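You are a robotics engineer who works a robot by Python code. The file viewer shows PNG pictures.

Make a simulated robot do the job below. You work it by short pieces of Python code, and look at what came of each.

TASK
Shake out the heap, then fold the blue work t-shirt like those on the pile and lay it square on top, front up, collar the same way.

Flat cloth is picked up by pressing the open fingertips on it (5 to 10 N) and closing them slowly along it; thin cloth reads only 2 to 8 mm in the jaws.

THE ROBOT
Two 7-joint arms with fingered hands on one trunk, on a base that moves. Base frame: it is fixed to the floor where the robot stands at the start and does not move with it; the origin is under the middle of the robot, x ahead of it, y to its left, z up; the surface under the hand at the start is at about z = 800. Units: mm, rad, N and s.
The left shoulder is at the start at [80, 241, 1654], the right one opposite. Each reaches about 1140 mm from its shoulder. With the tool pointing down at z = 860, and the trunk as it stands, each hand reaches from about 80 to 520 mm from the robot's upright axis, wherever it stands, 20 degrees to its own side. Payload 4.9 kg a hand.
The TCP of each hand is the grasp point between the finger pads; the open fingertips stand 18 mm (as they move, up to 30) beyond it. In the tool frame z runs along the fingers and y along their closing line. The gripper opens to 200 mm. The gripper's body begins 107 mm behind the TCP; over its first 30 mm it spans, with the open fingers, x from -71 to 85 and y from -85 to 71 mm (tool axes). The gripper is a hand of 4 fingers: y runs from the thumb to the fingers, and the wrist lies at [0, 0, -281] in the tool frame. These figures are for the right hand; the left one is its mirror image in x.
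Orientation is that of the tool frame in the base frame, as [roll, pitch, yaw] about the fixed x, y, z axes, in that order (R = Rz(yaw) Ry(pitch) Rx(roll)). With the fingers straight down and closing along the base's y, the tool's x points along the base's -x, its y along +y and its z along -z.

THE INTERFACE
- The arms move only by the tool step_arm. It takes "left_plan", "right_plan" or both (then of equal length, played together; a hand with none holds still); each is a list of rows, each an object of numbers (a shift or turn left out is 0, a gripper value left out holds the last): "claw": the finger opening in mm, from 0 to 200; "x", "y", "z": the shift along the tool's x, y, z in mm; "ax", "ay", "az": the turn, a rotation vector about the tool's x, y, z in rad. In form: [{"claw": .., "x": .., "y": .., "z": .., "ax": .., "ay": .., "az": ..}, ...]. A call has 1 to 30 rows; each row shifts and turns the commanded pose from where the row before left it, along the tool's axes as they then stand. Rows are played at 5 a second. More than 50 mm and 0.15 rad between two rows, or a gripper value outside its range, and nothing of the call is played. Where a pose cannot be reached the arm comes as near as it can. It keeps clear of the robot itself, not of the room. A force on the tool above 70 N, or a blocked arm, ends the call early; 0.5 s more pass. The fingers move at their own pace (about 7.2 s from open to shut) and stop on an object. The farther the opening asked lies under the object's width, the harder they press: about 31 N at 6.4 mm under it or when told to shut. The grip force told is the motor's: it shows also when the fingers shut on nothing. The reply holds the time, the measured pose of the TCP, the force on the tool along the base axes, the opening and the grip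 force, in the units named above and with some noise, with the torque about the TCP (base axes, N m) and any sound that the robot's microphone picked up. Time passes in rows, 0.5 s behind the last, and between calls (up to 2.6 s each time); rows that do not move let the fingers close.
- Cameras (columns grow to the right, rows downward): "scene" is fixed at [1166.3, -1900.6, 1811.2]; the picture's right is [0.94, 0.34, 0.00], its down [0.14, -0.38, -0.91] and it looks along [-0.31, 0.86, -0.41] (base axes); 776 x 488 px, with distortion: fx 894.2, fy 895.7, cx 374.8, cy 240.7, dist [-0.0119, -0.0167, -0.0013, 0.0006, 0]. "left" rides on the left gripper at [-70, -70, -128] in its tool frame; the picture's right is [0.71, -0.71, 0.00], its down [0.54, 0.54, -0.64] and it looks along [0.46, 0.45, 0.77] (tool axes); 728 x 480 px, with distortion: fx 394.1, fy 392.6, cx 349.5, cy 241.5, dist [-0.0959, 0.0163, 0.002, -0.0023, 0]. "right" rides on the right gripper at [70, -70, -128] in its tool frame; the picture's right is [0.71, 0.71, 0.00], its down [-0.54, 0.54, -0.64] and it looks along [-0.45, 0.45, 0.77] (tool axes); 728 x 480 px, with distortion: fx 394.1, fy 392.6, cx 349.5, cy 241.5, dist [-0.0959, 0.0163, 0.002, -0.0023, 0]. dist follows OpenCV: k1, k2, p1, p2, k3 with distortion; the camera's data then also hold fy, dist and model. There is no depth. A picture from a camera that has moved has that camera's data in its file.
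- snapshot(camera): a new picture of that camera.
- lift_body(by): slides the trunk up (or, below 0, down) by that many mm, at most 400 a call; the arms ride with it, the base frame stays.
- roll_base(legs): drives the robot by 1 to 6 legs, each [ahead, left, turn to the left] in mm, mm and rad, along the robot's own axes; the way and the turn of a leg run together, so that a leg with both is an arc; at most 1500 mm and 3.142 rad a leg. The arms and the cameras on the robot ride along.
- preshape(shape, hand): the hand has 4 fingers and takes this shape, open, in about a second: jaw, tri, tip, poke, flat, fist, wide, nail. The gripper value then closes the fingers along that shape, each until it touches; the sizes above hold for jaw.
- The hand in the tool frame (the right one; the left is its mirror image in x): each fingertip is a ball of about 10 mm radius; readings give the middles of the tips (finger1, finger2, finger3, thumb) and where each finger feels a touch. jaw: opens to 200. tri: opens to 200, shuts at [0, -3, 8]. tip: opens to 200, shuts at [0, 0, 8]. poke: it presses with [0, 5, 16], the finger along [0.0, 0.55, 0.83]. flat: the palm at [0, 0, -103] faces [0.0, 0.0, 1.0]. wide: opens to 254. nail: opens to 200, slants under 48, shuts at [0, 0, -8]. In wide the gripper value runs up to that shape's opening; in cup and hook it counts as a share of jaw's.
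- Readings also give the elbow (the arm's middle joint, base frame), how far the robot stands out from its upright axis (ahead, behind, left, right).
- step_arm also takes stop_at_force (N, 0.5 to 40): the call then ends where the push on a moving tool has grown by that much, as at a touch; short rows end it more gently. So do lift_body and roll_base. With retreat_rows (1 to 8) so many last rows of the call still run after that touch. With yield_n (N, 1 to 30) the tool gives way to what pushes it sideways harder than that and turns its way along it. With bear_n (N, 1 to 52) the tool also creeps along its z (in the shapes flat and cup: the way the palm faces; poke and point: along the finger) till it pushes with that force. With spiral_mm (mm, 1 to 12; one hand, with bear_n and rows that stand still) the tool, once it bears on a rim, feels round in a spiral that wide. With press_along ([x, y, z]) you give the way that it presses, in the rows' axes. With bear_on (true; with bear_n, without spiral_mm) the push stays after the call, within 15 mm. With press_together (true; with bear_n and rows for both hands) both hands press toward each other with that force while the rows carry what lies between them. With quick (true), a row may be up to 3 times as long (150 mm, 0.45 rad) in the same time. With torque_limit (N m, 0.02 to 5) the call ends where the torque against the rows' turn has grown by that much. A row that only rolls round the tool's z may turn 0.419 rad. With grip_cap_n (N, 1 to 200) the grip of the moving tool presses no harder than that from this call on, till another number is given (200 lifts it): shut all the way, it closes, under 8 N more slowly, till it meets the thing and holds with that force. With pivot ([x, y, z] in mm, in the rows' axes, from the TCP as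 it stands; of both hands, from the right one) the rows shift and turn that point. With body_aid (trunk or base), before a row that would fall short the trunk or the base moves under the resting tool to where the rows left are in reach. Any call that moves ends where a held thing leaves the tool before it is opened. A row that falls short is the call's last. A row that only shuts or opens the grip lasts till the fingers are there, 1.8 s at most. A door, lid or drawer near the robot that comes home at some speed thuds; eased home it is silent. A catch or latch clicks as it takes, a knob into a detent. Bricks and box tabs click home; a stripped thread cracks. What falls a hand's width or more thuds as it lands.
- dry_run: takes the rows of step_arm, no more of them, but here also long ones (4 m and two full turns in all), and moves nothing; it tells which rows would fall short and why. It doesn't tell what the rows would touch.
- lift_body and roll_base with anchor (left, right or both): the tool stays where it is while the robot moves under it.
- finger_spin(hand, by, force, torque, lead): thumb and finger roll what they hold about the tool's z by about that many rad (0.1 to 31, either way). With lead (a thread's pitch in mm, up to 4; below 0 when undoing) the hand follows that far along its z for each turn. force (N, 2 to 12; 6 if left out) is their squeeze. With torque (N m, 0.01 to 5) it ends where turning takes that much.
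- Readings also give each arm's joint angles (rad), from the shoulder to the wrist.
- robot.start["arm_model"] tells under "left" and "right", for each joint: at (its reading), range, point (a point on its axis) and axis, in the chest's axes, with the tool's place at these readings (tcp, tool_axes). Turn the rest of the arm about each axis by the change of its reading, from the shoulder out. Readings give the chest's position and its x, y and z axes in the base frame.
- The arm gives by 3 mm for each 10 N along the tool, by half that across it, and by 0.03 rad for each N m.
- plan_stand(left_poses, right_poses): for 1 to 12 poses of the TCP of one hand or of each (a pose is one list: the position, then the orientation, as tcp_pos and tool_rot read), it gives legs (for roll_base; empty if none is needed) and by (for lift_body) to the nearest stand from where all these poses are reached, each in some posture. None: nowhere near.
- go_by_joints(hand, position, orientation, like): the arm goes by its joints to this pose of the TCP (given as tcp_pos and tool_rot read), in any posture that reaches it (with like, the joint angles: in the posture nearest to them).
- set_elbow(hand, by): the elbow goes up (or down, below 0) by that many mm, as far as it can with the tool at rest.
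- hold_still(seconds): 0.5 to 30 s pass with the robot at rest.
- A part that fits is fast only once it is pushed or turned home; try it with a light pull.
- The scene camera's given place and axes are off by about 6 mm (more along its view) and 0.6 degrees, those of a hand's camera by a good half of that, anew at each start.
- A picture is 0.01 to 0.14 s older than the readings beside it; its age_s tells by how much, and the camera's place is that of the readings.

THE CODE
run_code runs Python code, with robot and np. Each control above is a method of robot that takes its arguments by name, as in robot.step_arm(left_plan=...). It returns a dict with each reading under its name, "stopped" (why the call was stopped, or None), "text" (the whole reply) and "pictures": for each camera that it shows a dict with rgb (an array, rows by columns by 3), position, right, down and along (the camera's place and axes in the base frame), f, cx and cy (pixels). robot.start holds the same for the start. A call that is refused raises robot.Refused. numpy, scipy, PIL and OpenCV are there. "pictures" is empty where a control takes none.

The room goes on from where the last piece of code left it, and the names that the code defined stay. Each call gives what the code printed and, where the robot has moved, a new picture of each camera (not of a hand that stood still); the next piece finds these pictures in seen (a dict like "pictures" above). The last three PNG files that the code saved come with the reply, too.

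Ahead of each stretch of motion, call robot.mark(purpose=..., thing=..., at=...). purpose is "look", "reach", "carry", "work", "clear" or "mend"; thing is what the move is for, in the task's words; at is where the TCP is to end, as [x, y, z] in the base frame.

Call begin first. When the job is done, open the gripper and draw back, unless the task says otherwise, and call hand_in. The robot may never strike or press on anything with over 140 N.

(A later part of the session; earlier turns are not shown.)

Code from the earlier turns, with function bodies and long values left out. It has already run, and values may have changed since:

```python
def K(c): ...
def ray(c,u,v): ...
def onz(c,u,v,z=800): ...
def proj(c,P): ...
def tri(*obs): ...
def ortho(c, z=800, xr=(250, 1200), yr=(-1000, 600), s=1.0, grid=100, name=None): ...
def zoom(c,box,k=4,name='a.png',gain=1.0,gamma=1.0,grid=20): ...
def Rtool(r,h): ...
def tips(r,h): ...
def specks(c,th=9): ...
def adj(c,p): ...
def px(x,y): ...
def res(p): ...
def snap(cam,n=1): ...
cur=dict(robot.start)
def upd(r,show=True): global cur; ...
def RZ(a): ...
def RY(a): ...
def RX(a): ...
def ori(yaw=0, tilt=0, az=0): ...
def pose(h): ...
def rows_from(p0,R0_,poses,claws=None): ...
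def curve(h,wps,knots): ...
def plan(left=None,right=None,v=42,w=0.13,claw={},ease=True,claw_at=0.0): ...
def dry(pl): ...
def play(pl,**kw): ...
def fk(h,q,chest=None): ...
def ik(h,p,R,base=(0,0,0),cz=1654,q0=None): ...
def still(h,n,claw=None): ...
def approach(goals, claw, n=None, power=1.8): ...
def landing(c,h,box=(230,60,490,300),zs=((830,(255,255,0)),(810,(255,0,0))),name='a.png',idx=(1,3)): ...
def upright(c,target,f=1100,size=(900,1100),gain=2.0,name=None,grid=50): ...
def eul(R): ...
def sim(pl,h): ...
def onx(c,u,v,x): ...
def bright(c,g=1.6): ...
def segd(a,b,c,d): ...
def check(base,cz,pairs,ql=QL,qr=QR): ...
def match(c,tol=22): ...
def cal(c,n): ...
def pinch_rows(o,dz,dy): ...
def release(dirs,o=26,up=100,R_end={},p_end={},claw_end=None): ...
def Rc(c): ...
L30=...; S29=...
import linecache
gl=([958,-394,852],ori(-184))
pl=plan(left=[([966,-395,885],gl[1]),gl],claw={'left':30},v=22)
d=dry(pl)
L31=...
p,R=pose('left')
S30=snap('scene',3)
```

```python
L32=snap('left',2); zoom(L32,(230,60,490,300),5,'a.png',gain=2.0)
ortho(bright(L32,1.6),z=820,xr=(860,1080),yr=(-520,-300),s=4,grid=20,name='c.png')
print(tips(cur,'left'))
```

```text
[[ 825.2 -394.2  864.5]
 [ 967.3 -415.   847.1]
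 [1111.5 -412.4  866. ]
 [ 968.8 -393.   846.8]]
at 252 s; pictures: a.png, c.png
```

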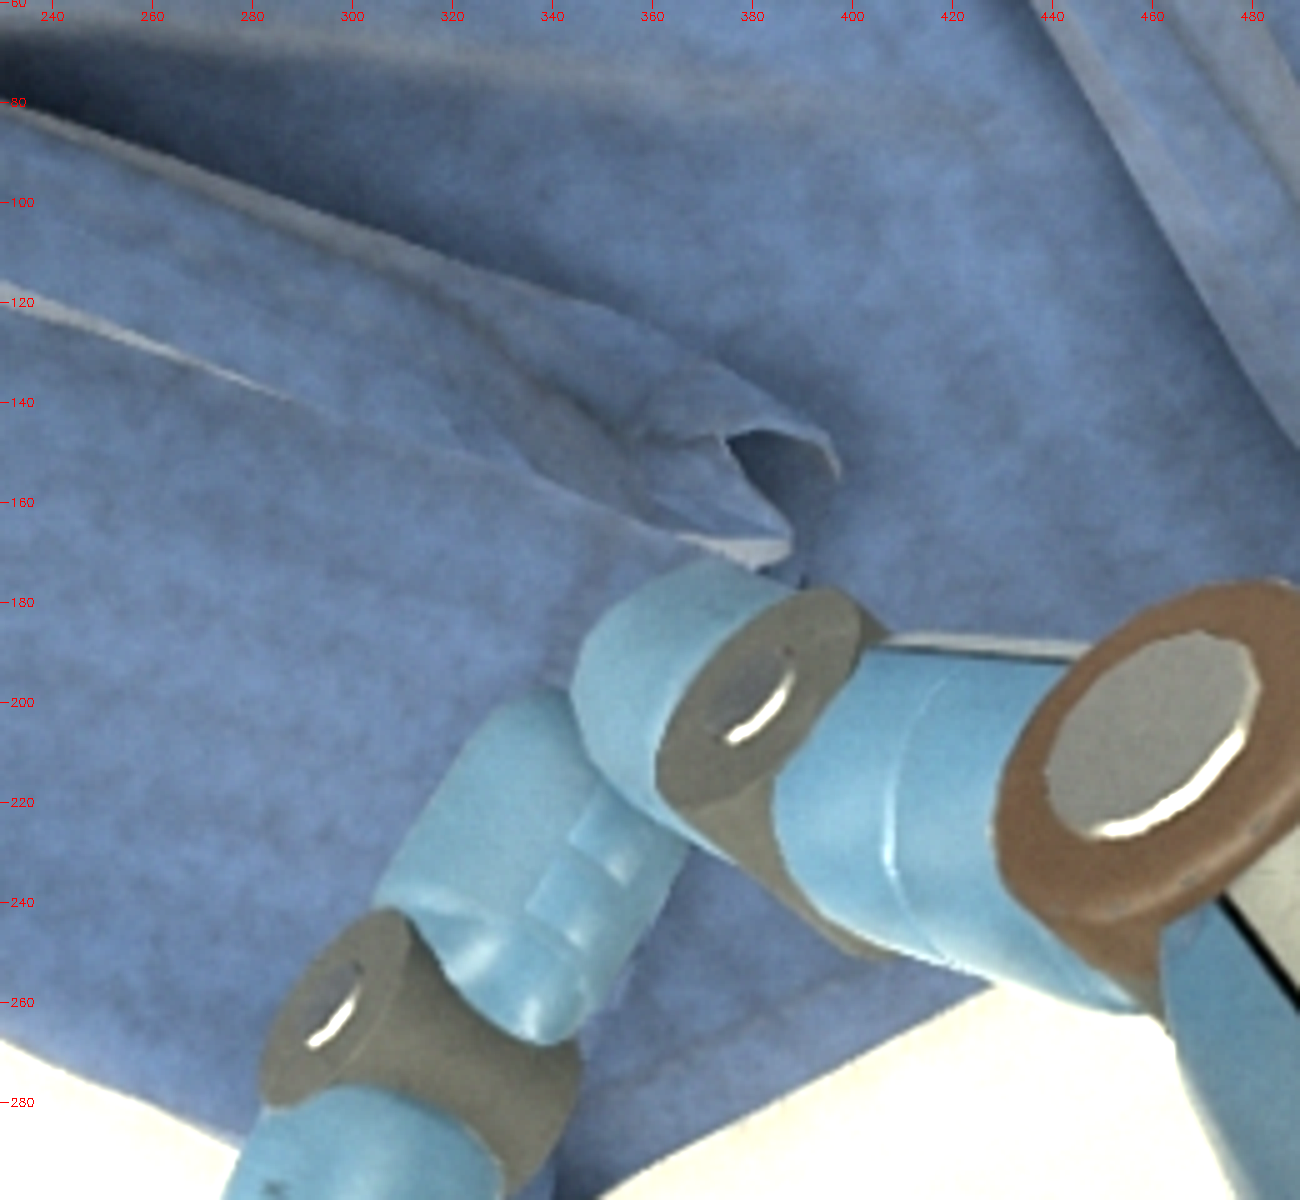

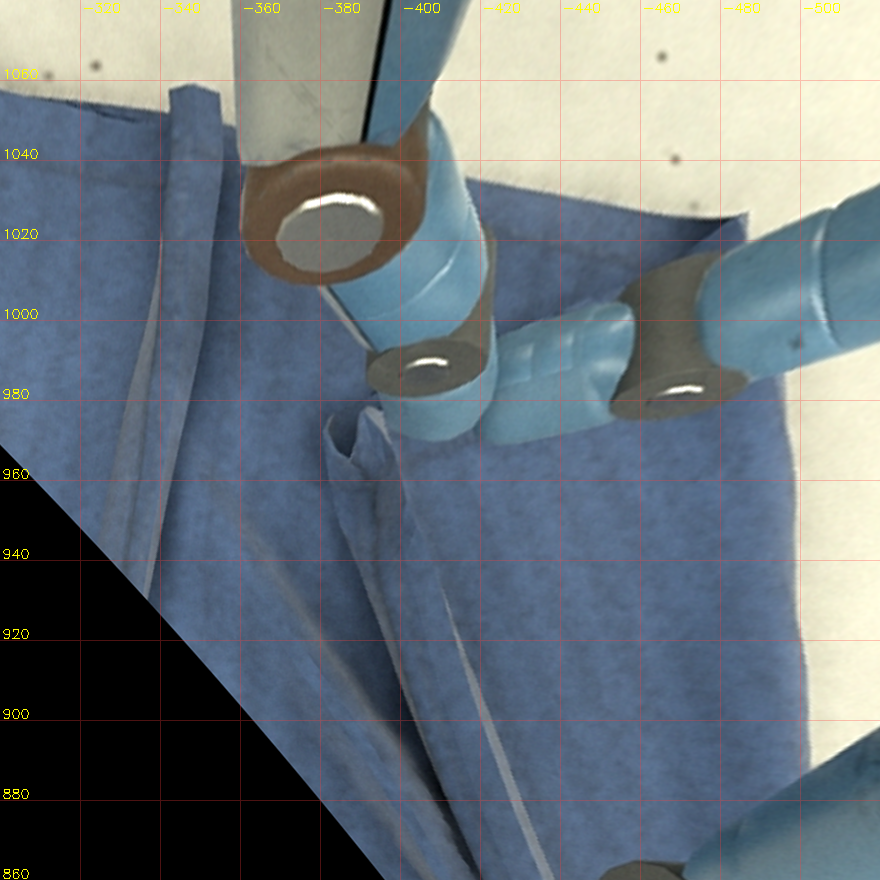

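```python
robot.mark(purpose='mend',thing='blue work t-shirt (hem corner of the right flap)',at=[955,-385,820])
p,R=pose('left')
r=play({'left_plan':rows_from(p,R,[([964,-402,855],R),([959,-401,854],R),([955,-400,852],R),([954,-400,848],R),([954,-400,843],R),([954,-400,838],R)],[40]*6)})
r=upd(robot.step_arm(left_plan=pinch_rows(40,12,-15),bear_n=4))
if not r['stopped']:
    r=play(plan(left=[([960,-392,842],None),([975,-415,872],None)],right=[([613,-546,950],None),([622,-552,948],None)],v=14))
S30=snap('scene',3); zoom(S30,(400,320,630,460),6,'b.png',gain=2.2)
```

```text
t 254.6 stopped: None base [146.0, -283.0, -0.566] chest z 1320.0
  left [954.2, -399.5, 838.4] [3.138, 0.0, -0.065] F [2.9, -3.4, -1.5] open 40.5 grip 0.0 q [0.878, 1.312, -1.712, 1.473, 1.321, -1.401, -0.431]
  right [607.1, -541.9, 950.6] [3.14, -0.004, 2.059] F [1.1, 0.1, 0.8] open 19.5 grip 31.4 q [0.429, 1.347, -1.616, 2.028, 1.347, -1.625, 0.538]
t 258.0 stopped: None base [146.0, -283.0, -0.566] chest z 1319.9
  left [955.0, -385.9, 818.6] [3.138, -0.002, -0.066] F [1.3, -7.2, 4.3] open 11.2 grip 30.6 q [0.899, 1.285, -1.726, 1.466, 1.295, -1.386, -0.452]
  right [607.1, -541.9, 950.5] [3.14, -0.004, 2.059] F [1.1, 0.4, 0.3] open 19.5 grip 31.1 q [0.429, 1.346, -1.616, 2.026, 1.347, -1.625, 0.538]
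t 259.9 stopped: None base [146.0, -283.0, -0.566] chest z 1321.0
  left [976.0, -414.0, 869.4] [3.138, 0.0, -0.064] F [1.8, -2.6, -1.8] open 11.0 grip 31.5 q [0.831, 1.34, -1.663, 1.407, 1.354, -1.436, -0.466]
  right [622.2, -552.6, 947.7] [3.14, -0.004, 2.059] F [-1.3, 0.3, 0.1] open 19.5 grip 31.4 q [0.428, 1.344, -1.613, 1.981, 1.344, -1.618, 0.494]
at 261 s; pictures: scene, right, left, b.png
```

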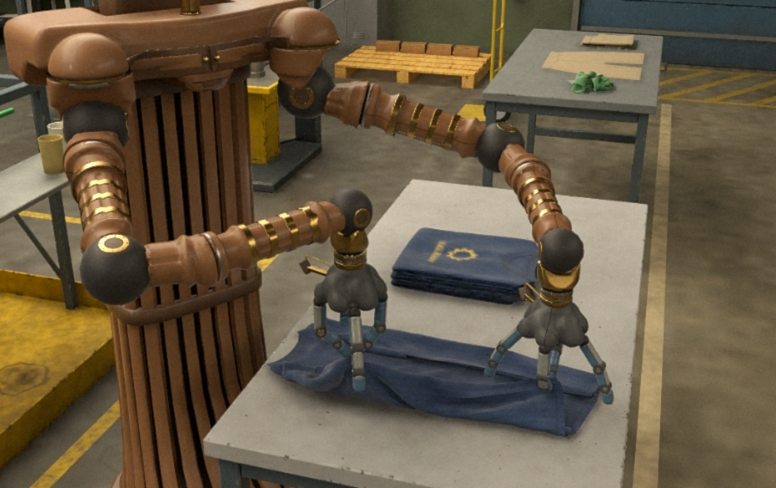

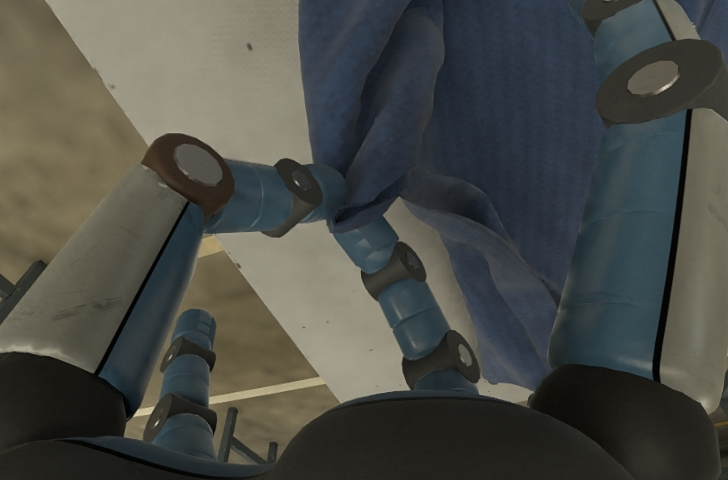

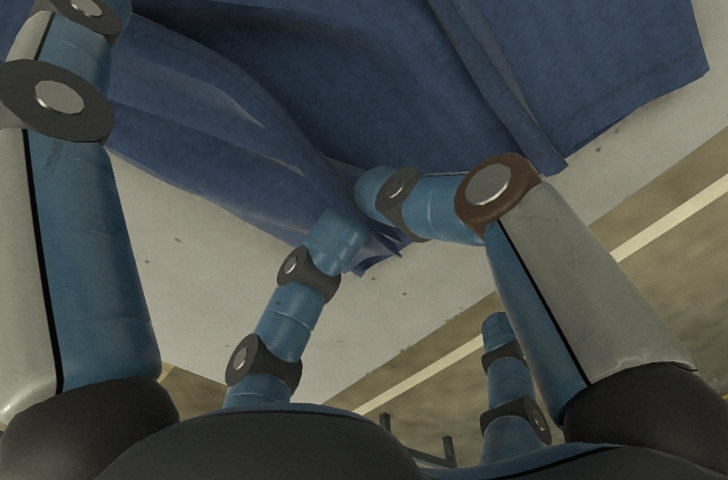

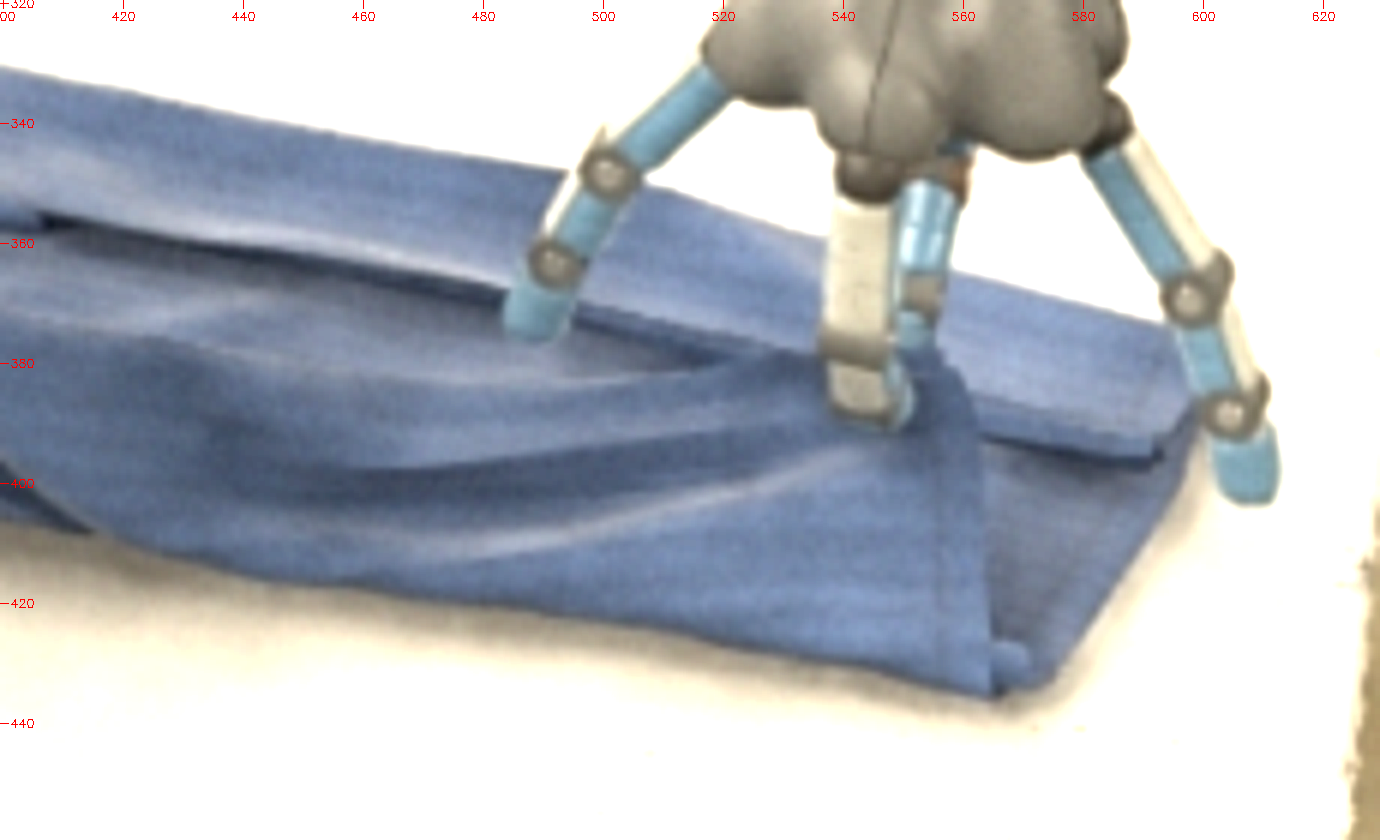

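```python
robot.mark(purpose='mend',thing='blue work t-shirt (open the right side again)',at=[1033,-585,840])
pl=plan(left=[([1008,-480,896],ori(-182)),([1028,-548,878],ori(-180,6,-90)),([1034,-582,842],ori(-180,8,-90))],
        right=[([636,-595,925],ori(-62)),([646,-632,885],ori(-62)),([652,-652,848],ori(-62))],v=18); d=dry(pl)
if 'every row is in reach' in d['text']:
    r=play(pl)
    S31=snap('scene',3); zoom(S31,(230,275,620,488),3.8,'b.png',gain=2.2)
    ortho(bright(S31,1.8),z=808,xr=(340,1140),yr=(-760,-160),s=1.4,grid=50,name='a.png')
```

```text
13 rows: every row is in reach
left fingertips at the last pose, as now bent (base frame): [[917.0, -583.0, 836.0], [1033.0, -590.0, 840.0], [1148.0, -583.0, 836.0], [1033.0, -572.0, 834.0]]
right fingertips at the last pose, as now bent (base frame): [[597.0, -550.0, 842.0], [658.0, -647.0, 847.0], [706.0, -754.0, 841.0], [643.0, -656.0, 845.0]]
t 263.7 stopped: None base [146.0, -283.0, -0.566] chest z 1319.8
  left [1033.6, -582.0, 841.9] [3.006, 0.0, 0.0] F [1.3, -3.8, 0.4] open 11.0 grip 30.8 q [0.414, 1.293, -1.518, 0.792, 1.414, -1.297, -0.628]
  right [651.3, -652.3, 847.8] [-3.14, 0.0, 2.06] F [-1.0, 0.1, 0.2] open 19.5 grip 30.8 q [0.532, 1.264, -1.724, 1.782, 1.23, -1.491, 0.229]
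at 264 s; pictures: scene, right, left, b.png, a.png
```

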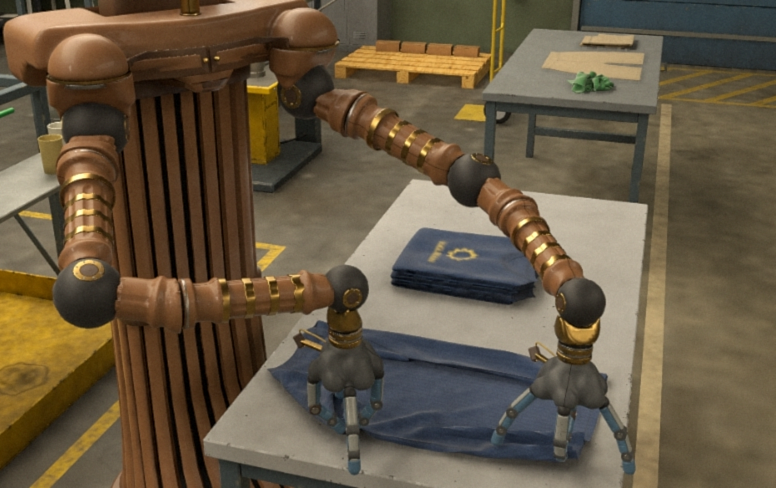

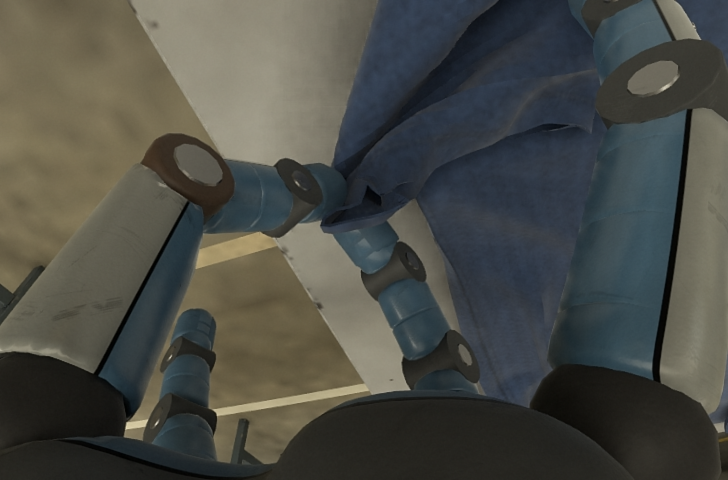

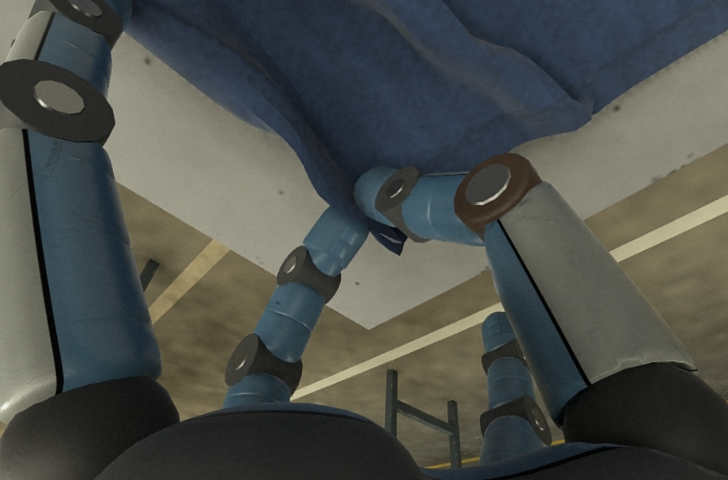

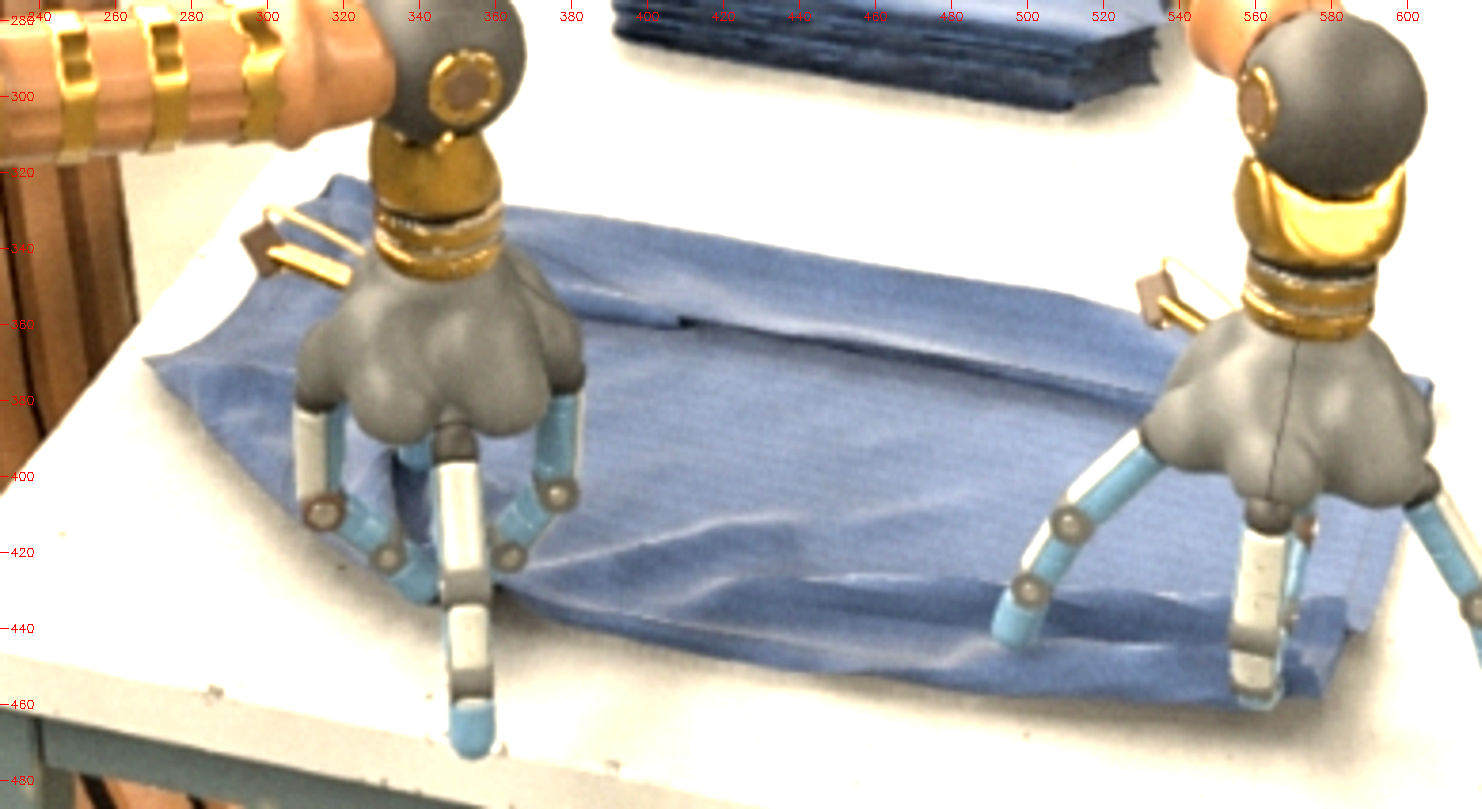

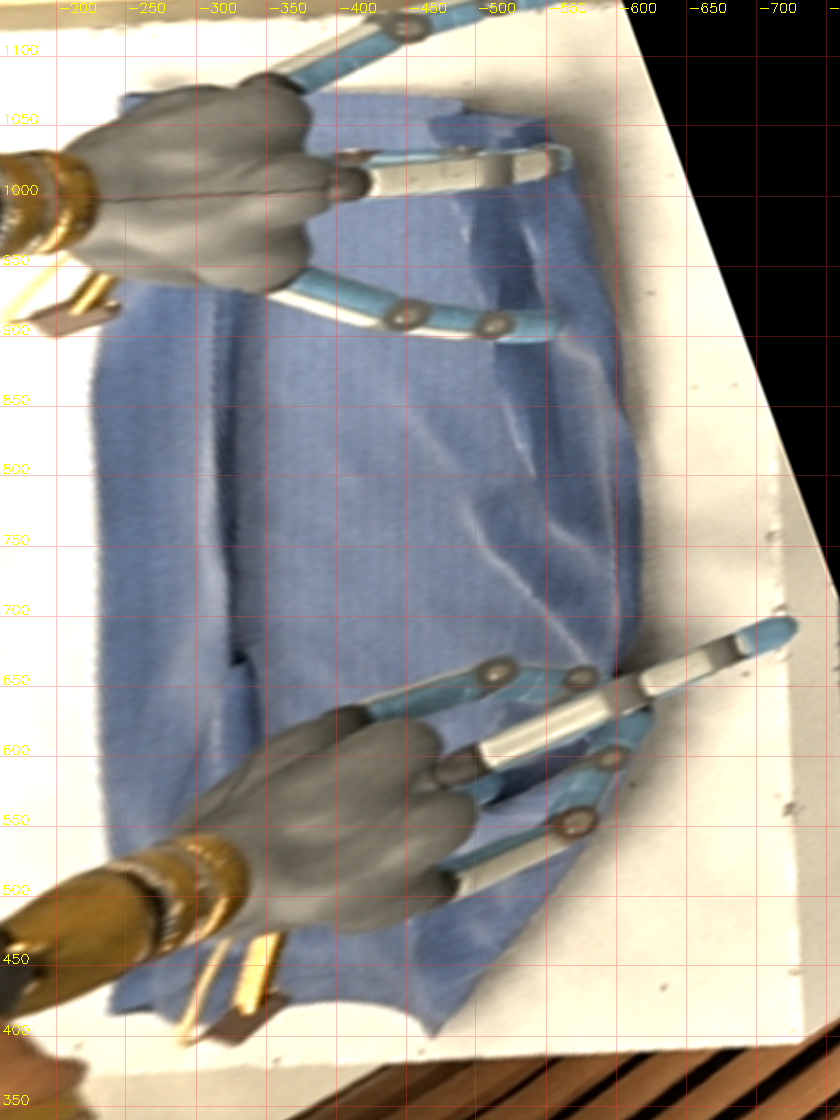

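```python
L33=snap('left',2); R33=snap('right',2)
ortho(bright(L33,1.6),z=812,xr=(760,1120),yr=(-680,-300),s=2.6,grid=50,name='a.png')
ortho(bright(R33,1.8),z=815,xr=(400,800),yr=(-720,-380),s=2.6,grid=50,name='c.png')
zoom(R33,(300,0,728,300),3.2,'b.png',gain=2.2)
```

```text
at 264 s; pictures: a.png, c.png, b.png
```

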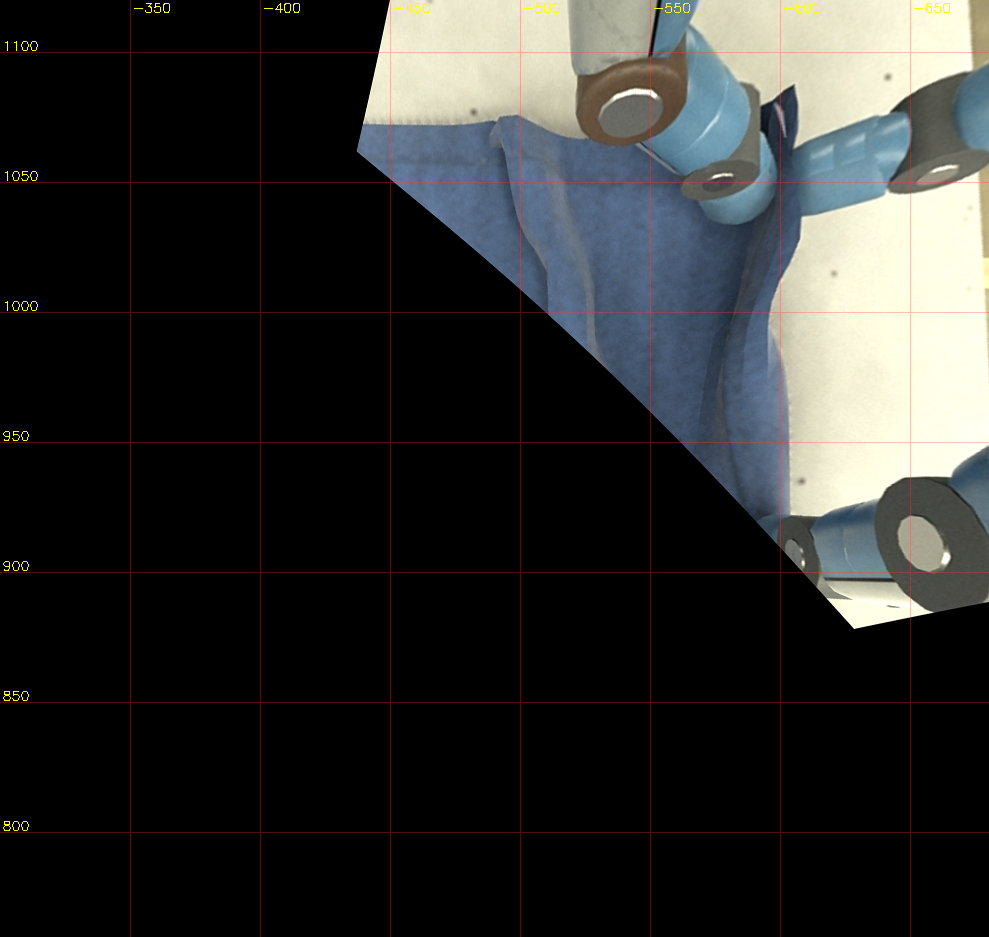

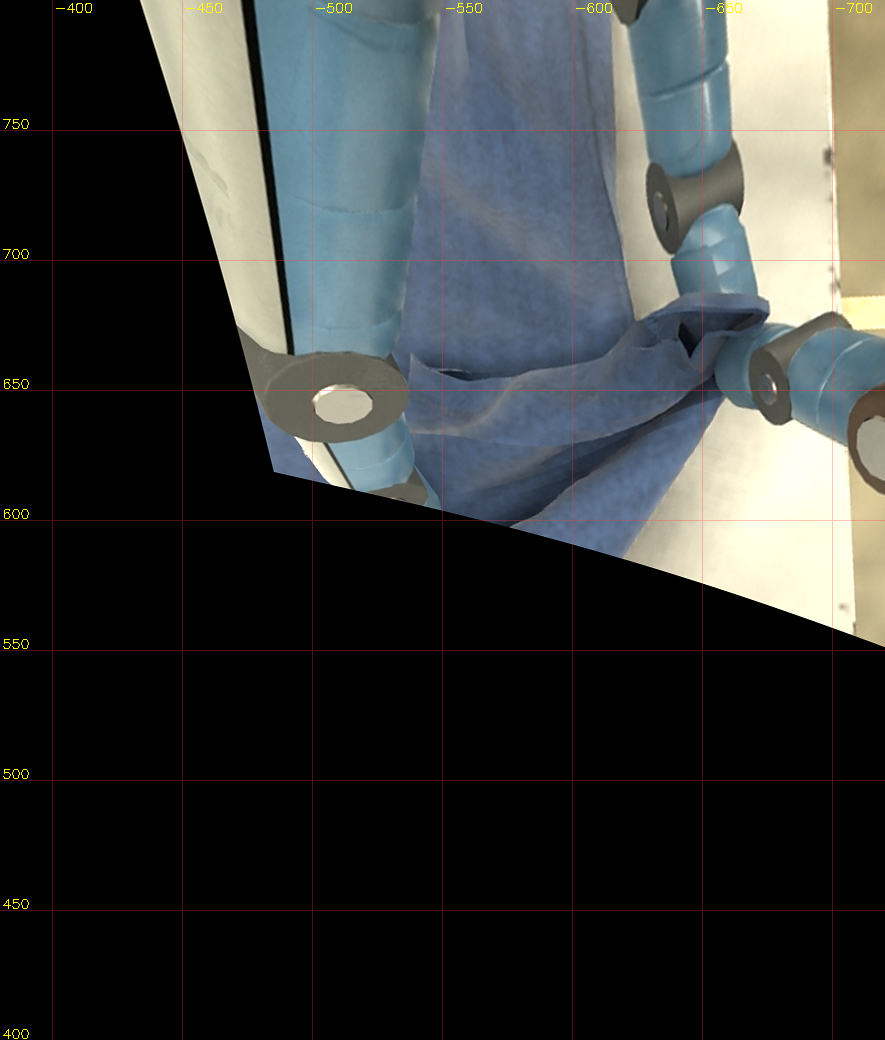

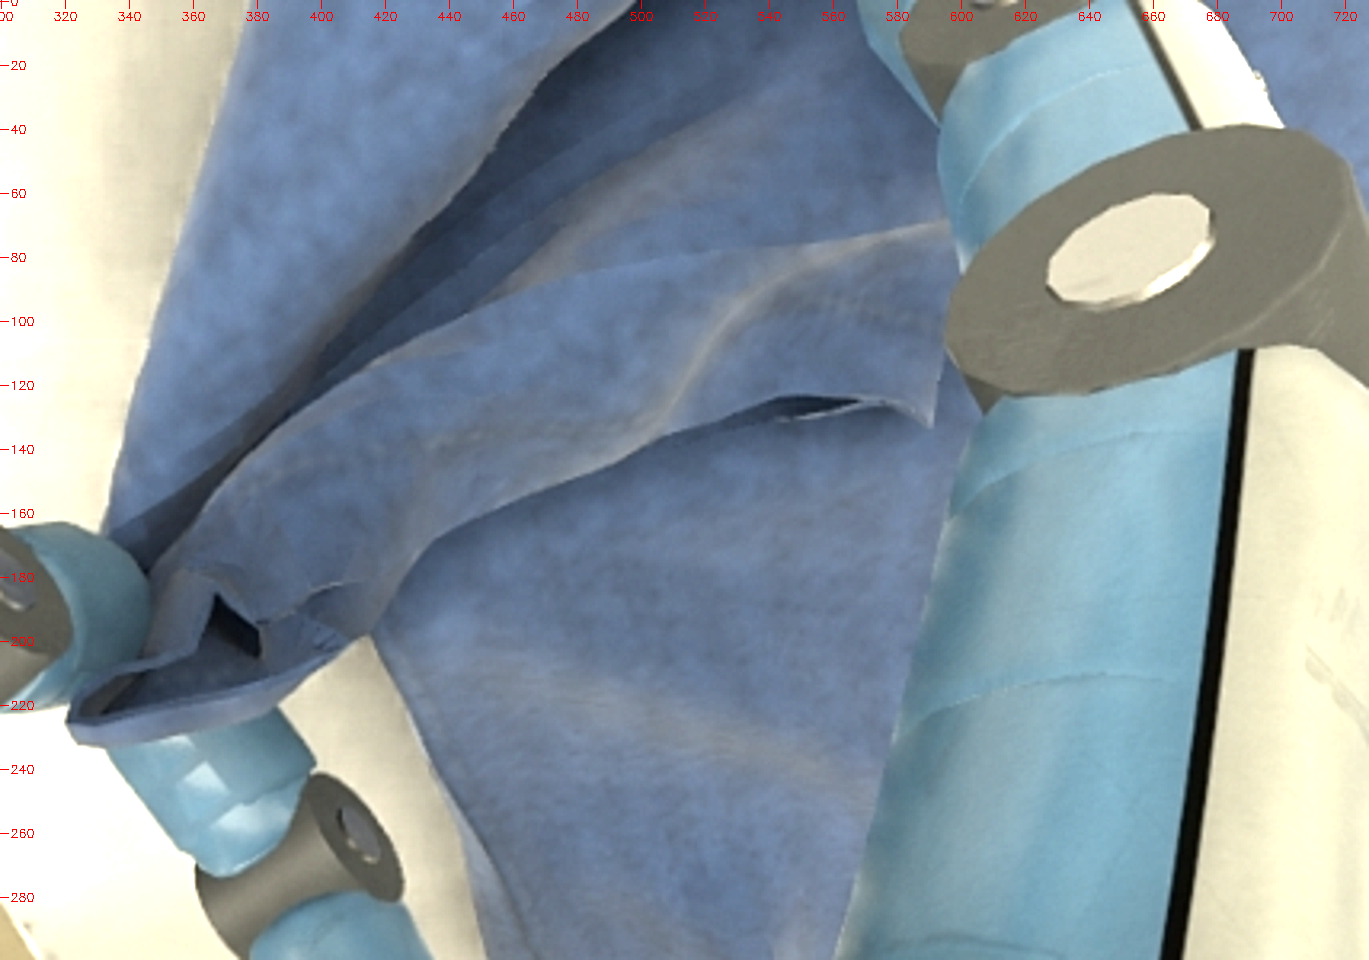

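```python
robot.mark(purpose='mend',thing='blue work t-shirt (lay the right side flat)',at=[652,-650,832])
r=play(plan(left=[([1035,-598,837],None),([1036,-608,832],None)],right=[([652,-651,839],None),([652,-650,831],None)],v=9))
robot.mark(purpose='mend',thing="blue work t-shirt (right sleeve's top corner)",at=[648,-553,820])
pl=release({'right':[3,0,0]},o=28,R_end={'right':ori(-90)},p_end={'right':[648,-556,880]},claw_end=32); d=dry(pl)
if 'every row is in reach' in d['text']:
    r=play(pl)
    R34=snap('right',2); landing(R34,'right',zs=((820,(255,255,0)),(808,(255,0,0))),name='b.png')
    S32=snap('scene',3); ortho(bright(S32,1.8),z=808,xr=(340,1140),yr=(-760,-160),s=1.4,grid=50,name='a.png')
    L34=snap('left',2); zoom(L34,(100,0,728,300),2.2,'c.png',gain=1.8)
```

```text
t 265.4 stopped: None base [146.0, -283.0, -0.566] chest z 1320.7
  left [1036.3, -608.9, 831.9] [3.006, 0.0, -0.002] F [1.0, -1.3, -0.2] open 11.0 grip 31.3 q [0.304, 1.29, -1.492, 0.621, 1.429, -1.278, -0.695]
  right [651.7, -649.6, 831.4] [-3.14, 0.0, 2.06] F [0.8, -1.1, 3.7] open 19.5 grip 31.1 q [0.525, 1.25, -1.749, 1.765, 1.215, -1.466, 0.229]
10 rows: every row is in reach
right fingertips at the last pose, as now bent (base frame): [[648.0, -440.0, 874.0], [656.0, -555.0, 879.0], [648.0, -671.0, 874.0], [638.0, -555.0, 877.0]]
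t 268.6 stopped: None base [146.0, -283.0, -0.566] chest z 1320.7
  left [1036.7, -608.7, 831.2] [3.006, 0.0, 0.0] F [1.0, -2.4, -0.8] open 11.0 grip 31.1 q [0.302, 1.288, -1.492, 0.616, 1.429, -1.276, -0.696]
  right [648.2, -555.5, 880.1] [-3.14, 0.002, 1.569] F [1.2, -0.5, 0.6] open 31.5 grip 0.0 q [0.396, 1.227, -1.646, 1.857, 1.215, -1.6, 0.901]
at 269 s; pictures: scene, right, left, b.png, a.png, c.png
```

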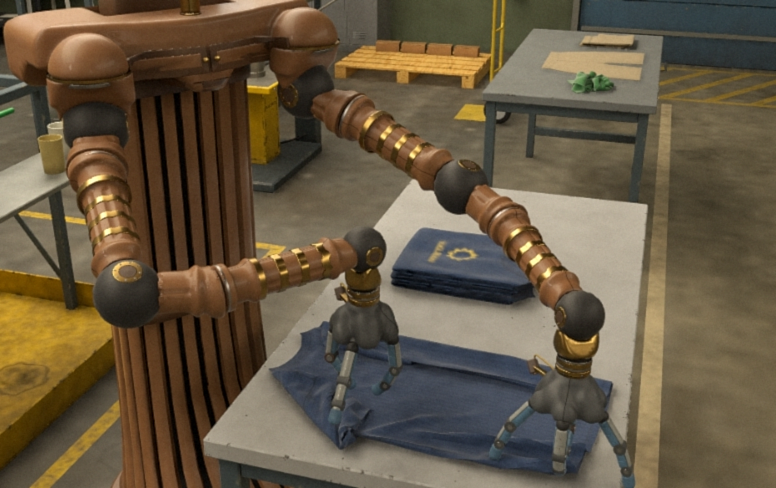

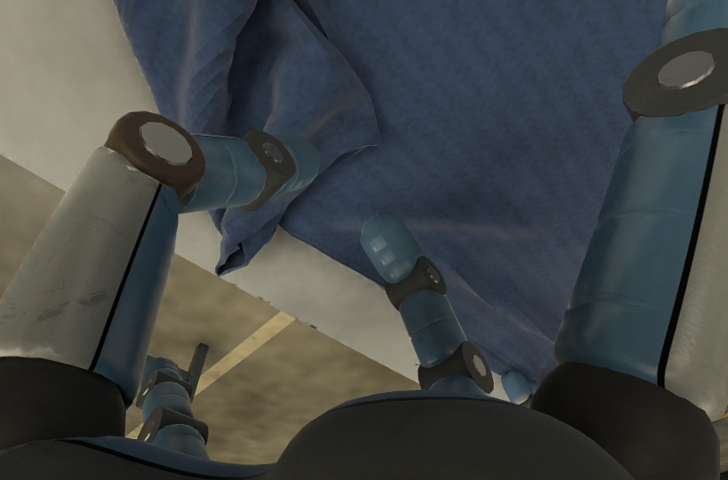

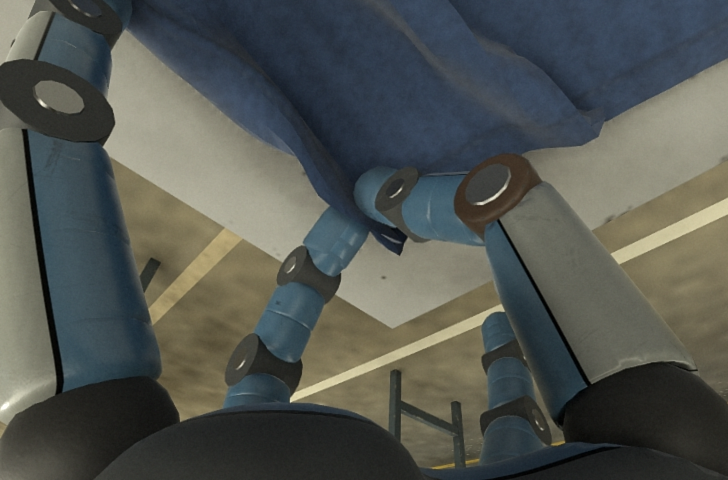

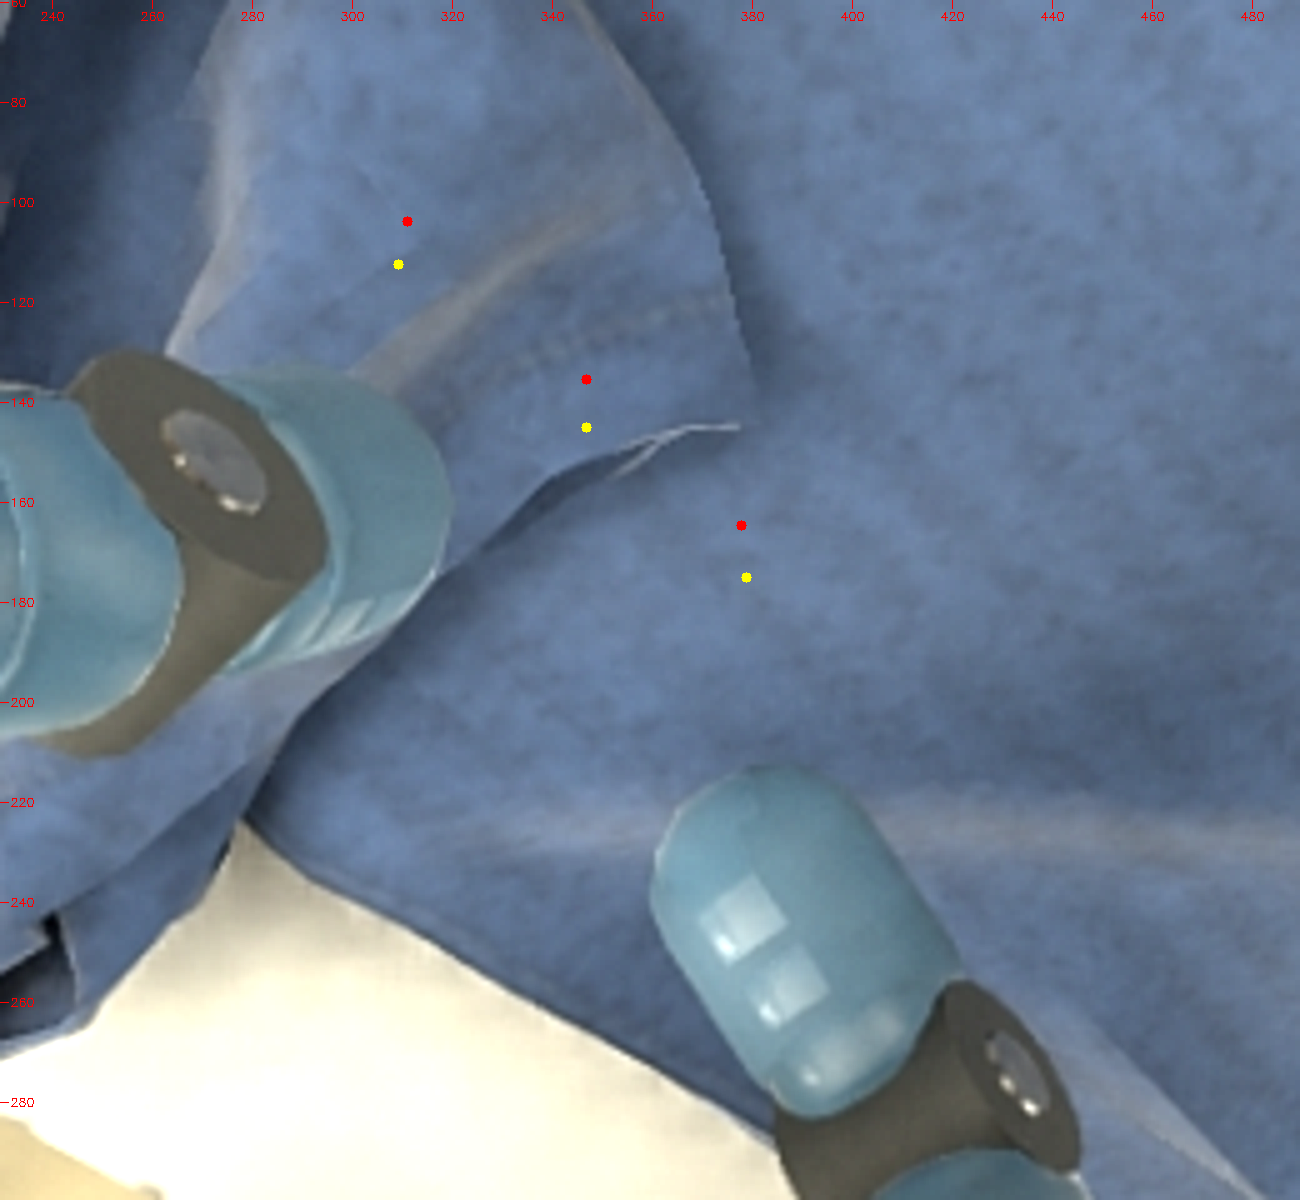

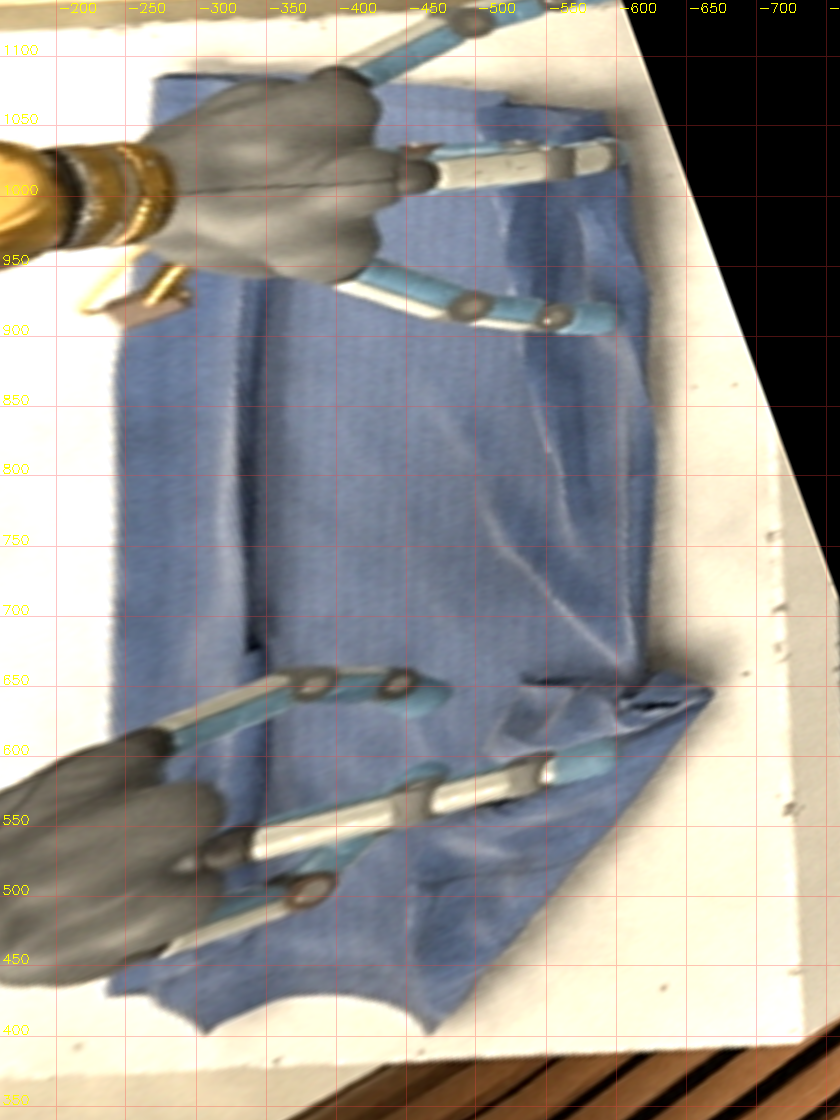

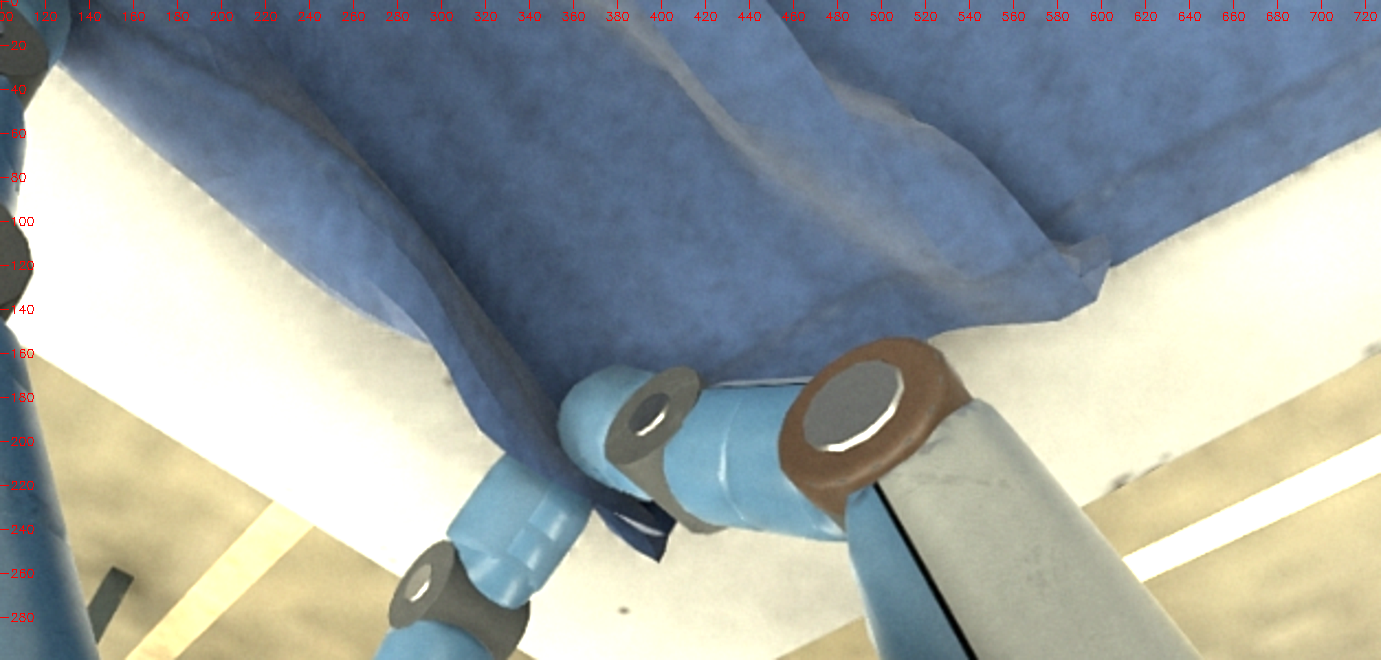

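```python
print(tri((R34,381,144),(R33,591,133)), tri((R34,340,155),(R33,545,123)))
ortho(bright(R34,1.8),z=815,xr=(520,760),yr=(-700,-440),s=4,grid=20,name='c.png')
print(tips(cur,'right'))
zoom(S32,(255,340,420,460),8,'b.png',gain=2.4)
```

```text
(array([ 659.8, -541.5,  822.2]), [0.1, 0.1]) (array([ 649.6, -561.8,  821.5]), [0.3, 0.3])
[[ 648.5 -410.7  892.3]
 [ 673.9 -555.9  872.6]
 [ 647.8 -700.6  893.7]
 [ 622.  -555.9  871.9]]
at 269 s; pictures: c.png, b.png
```

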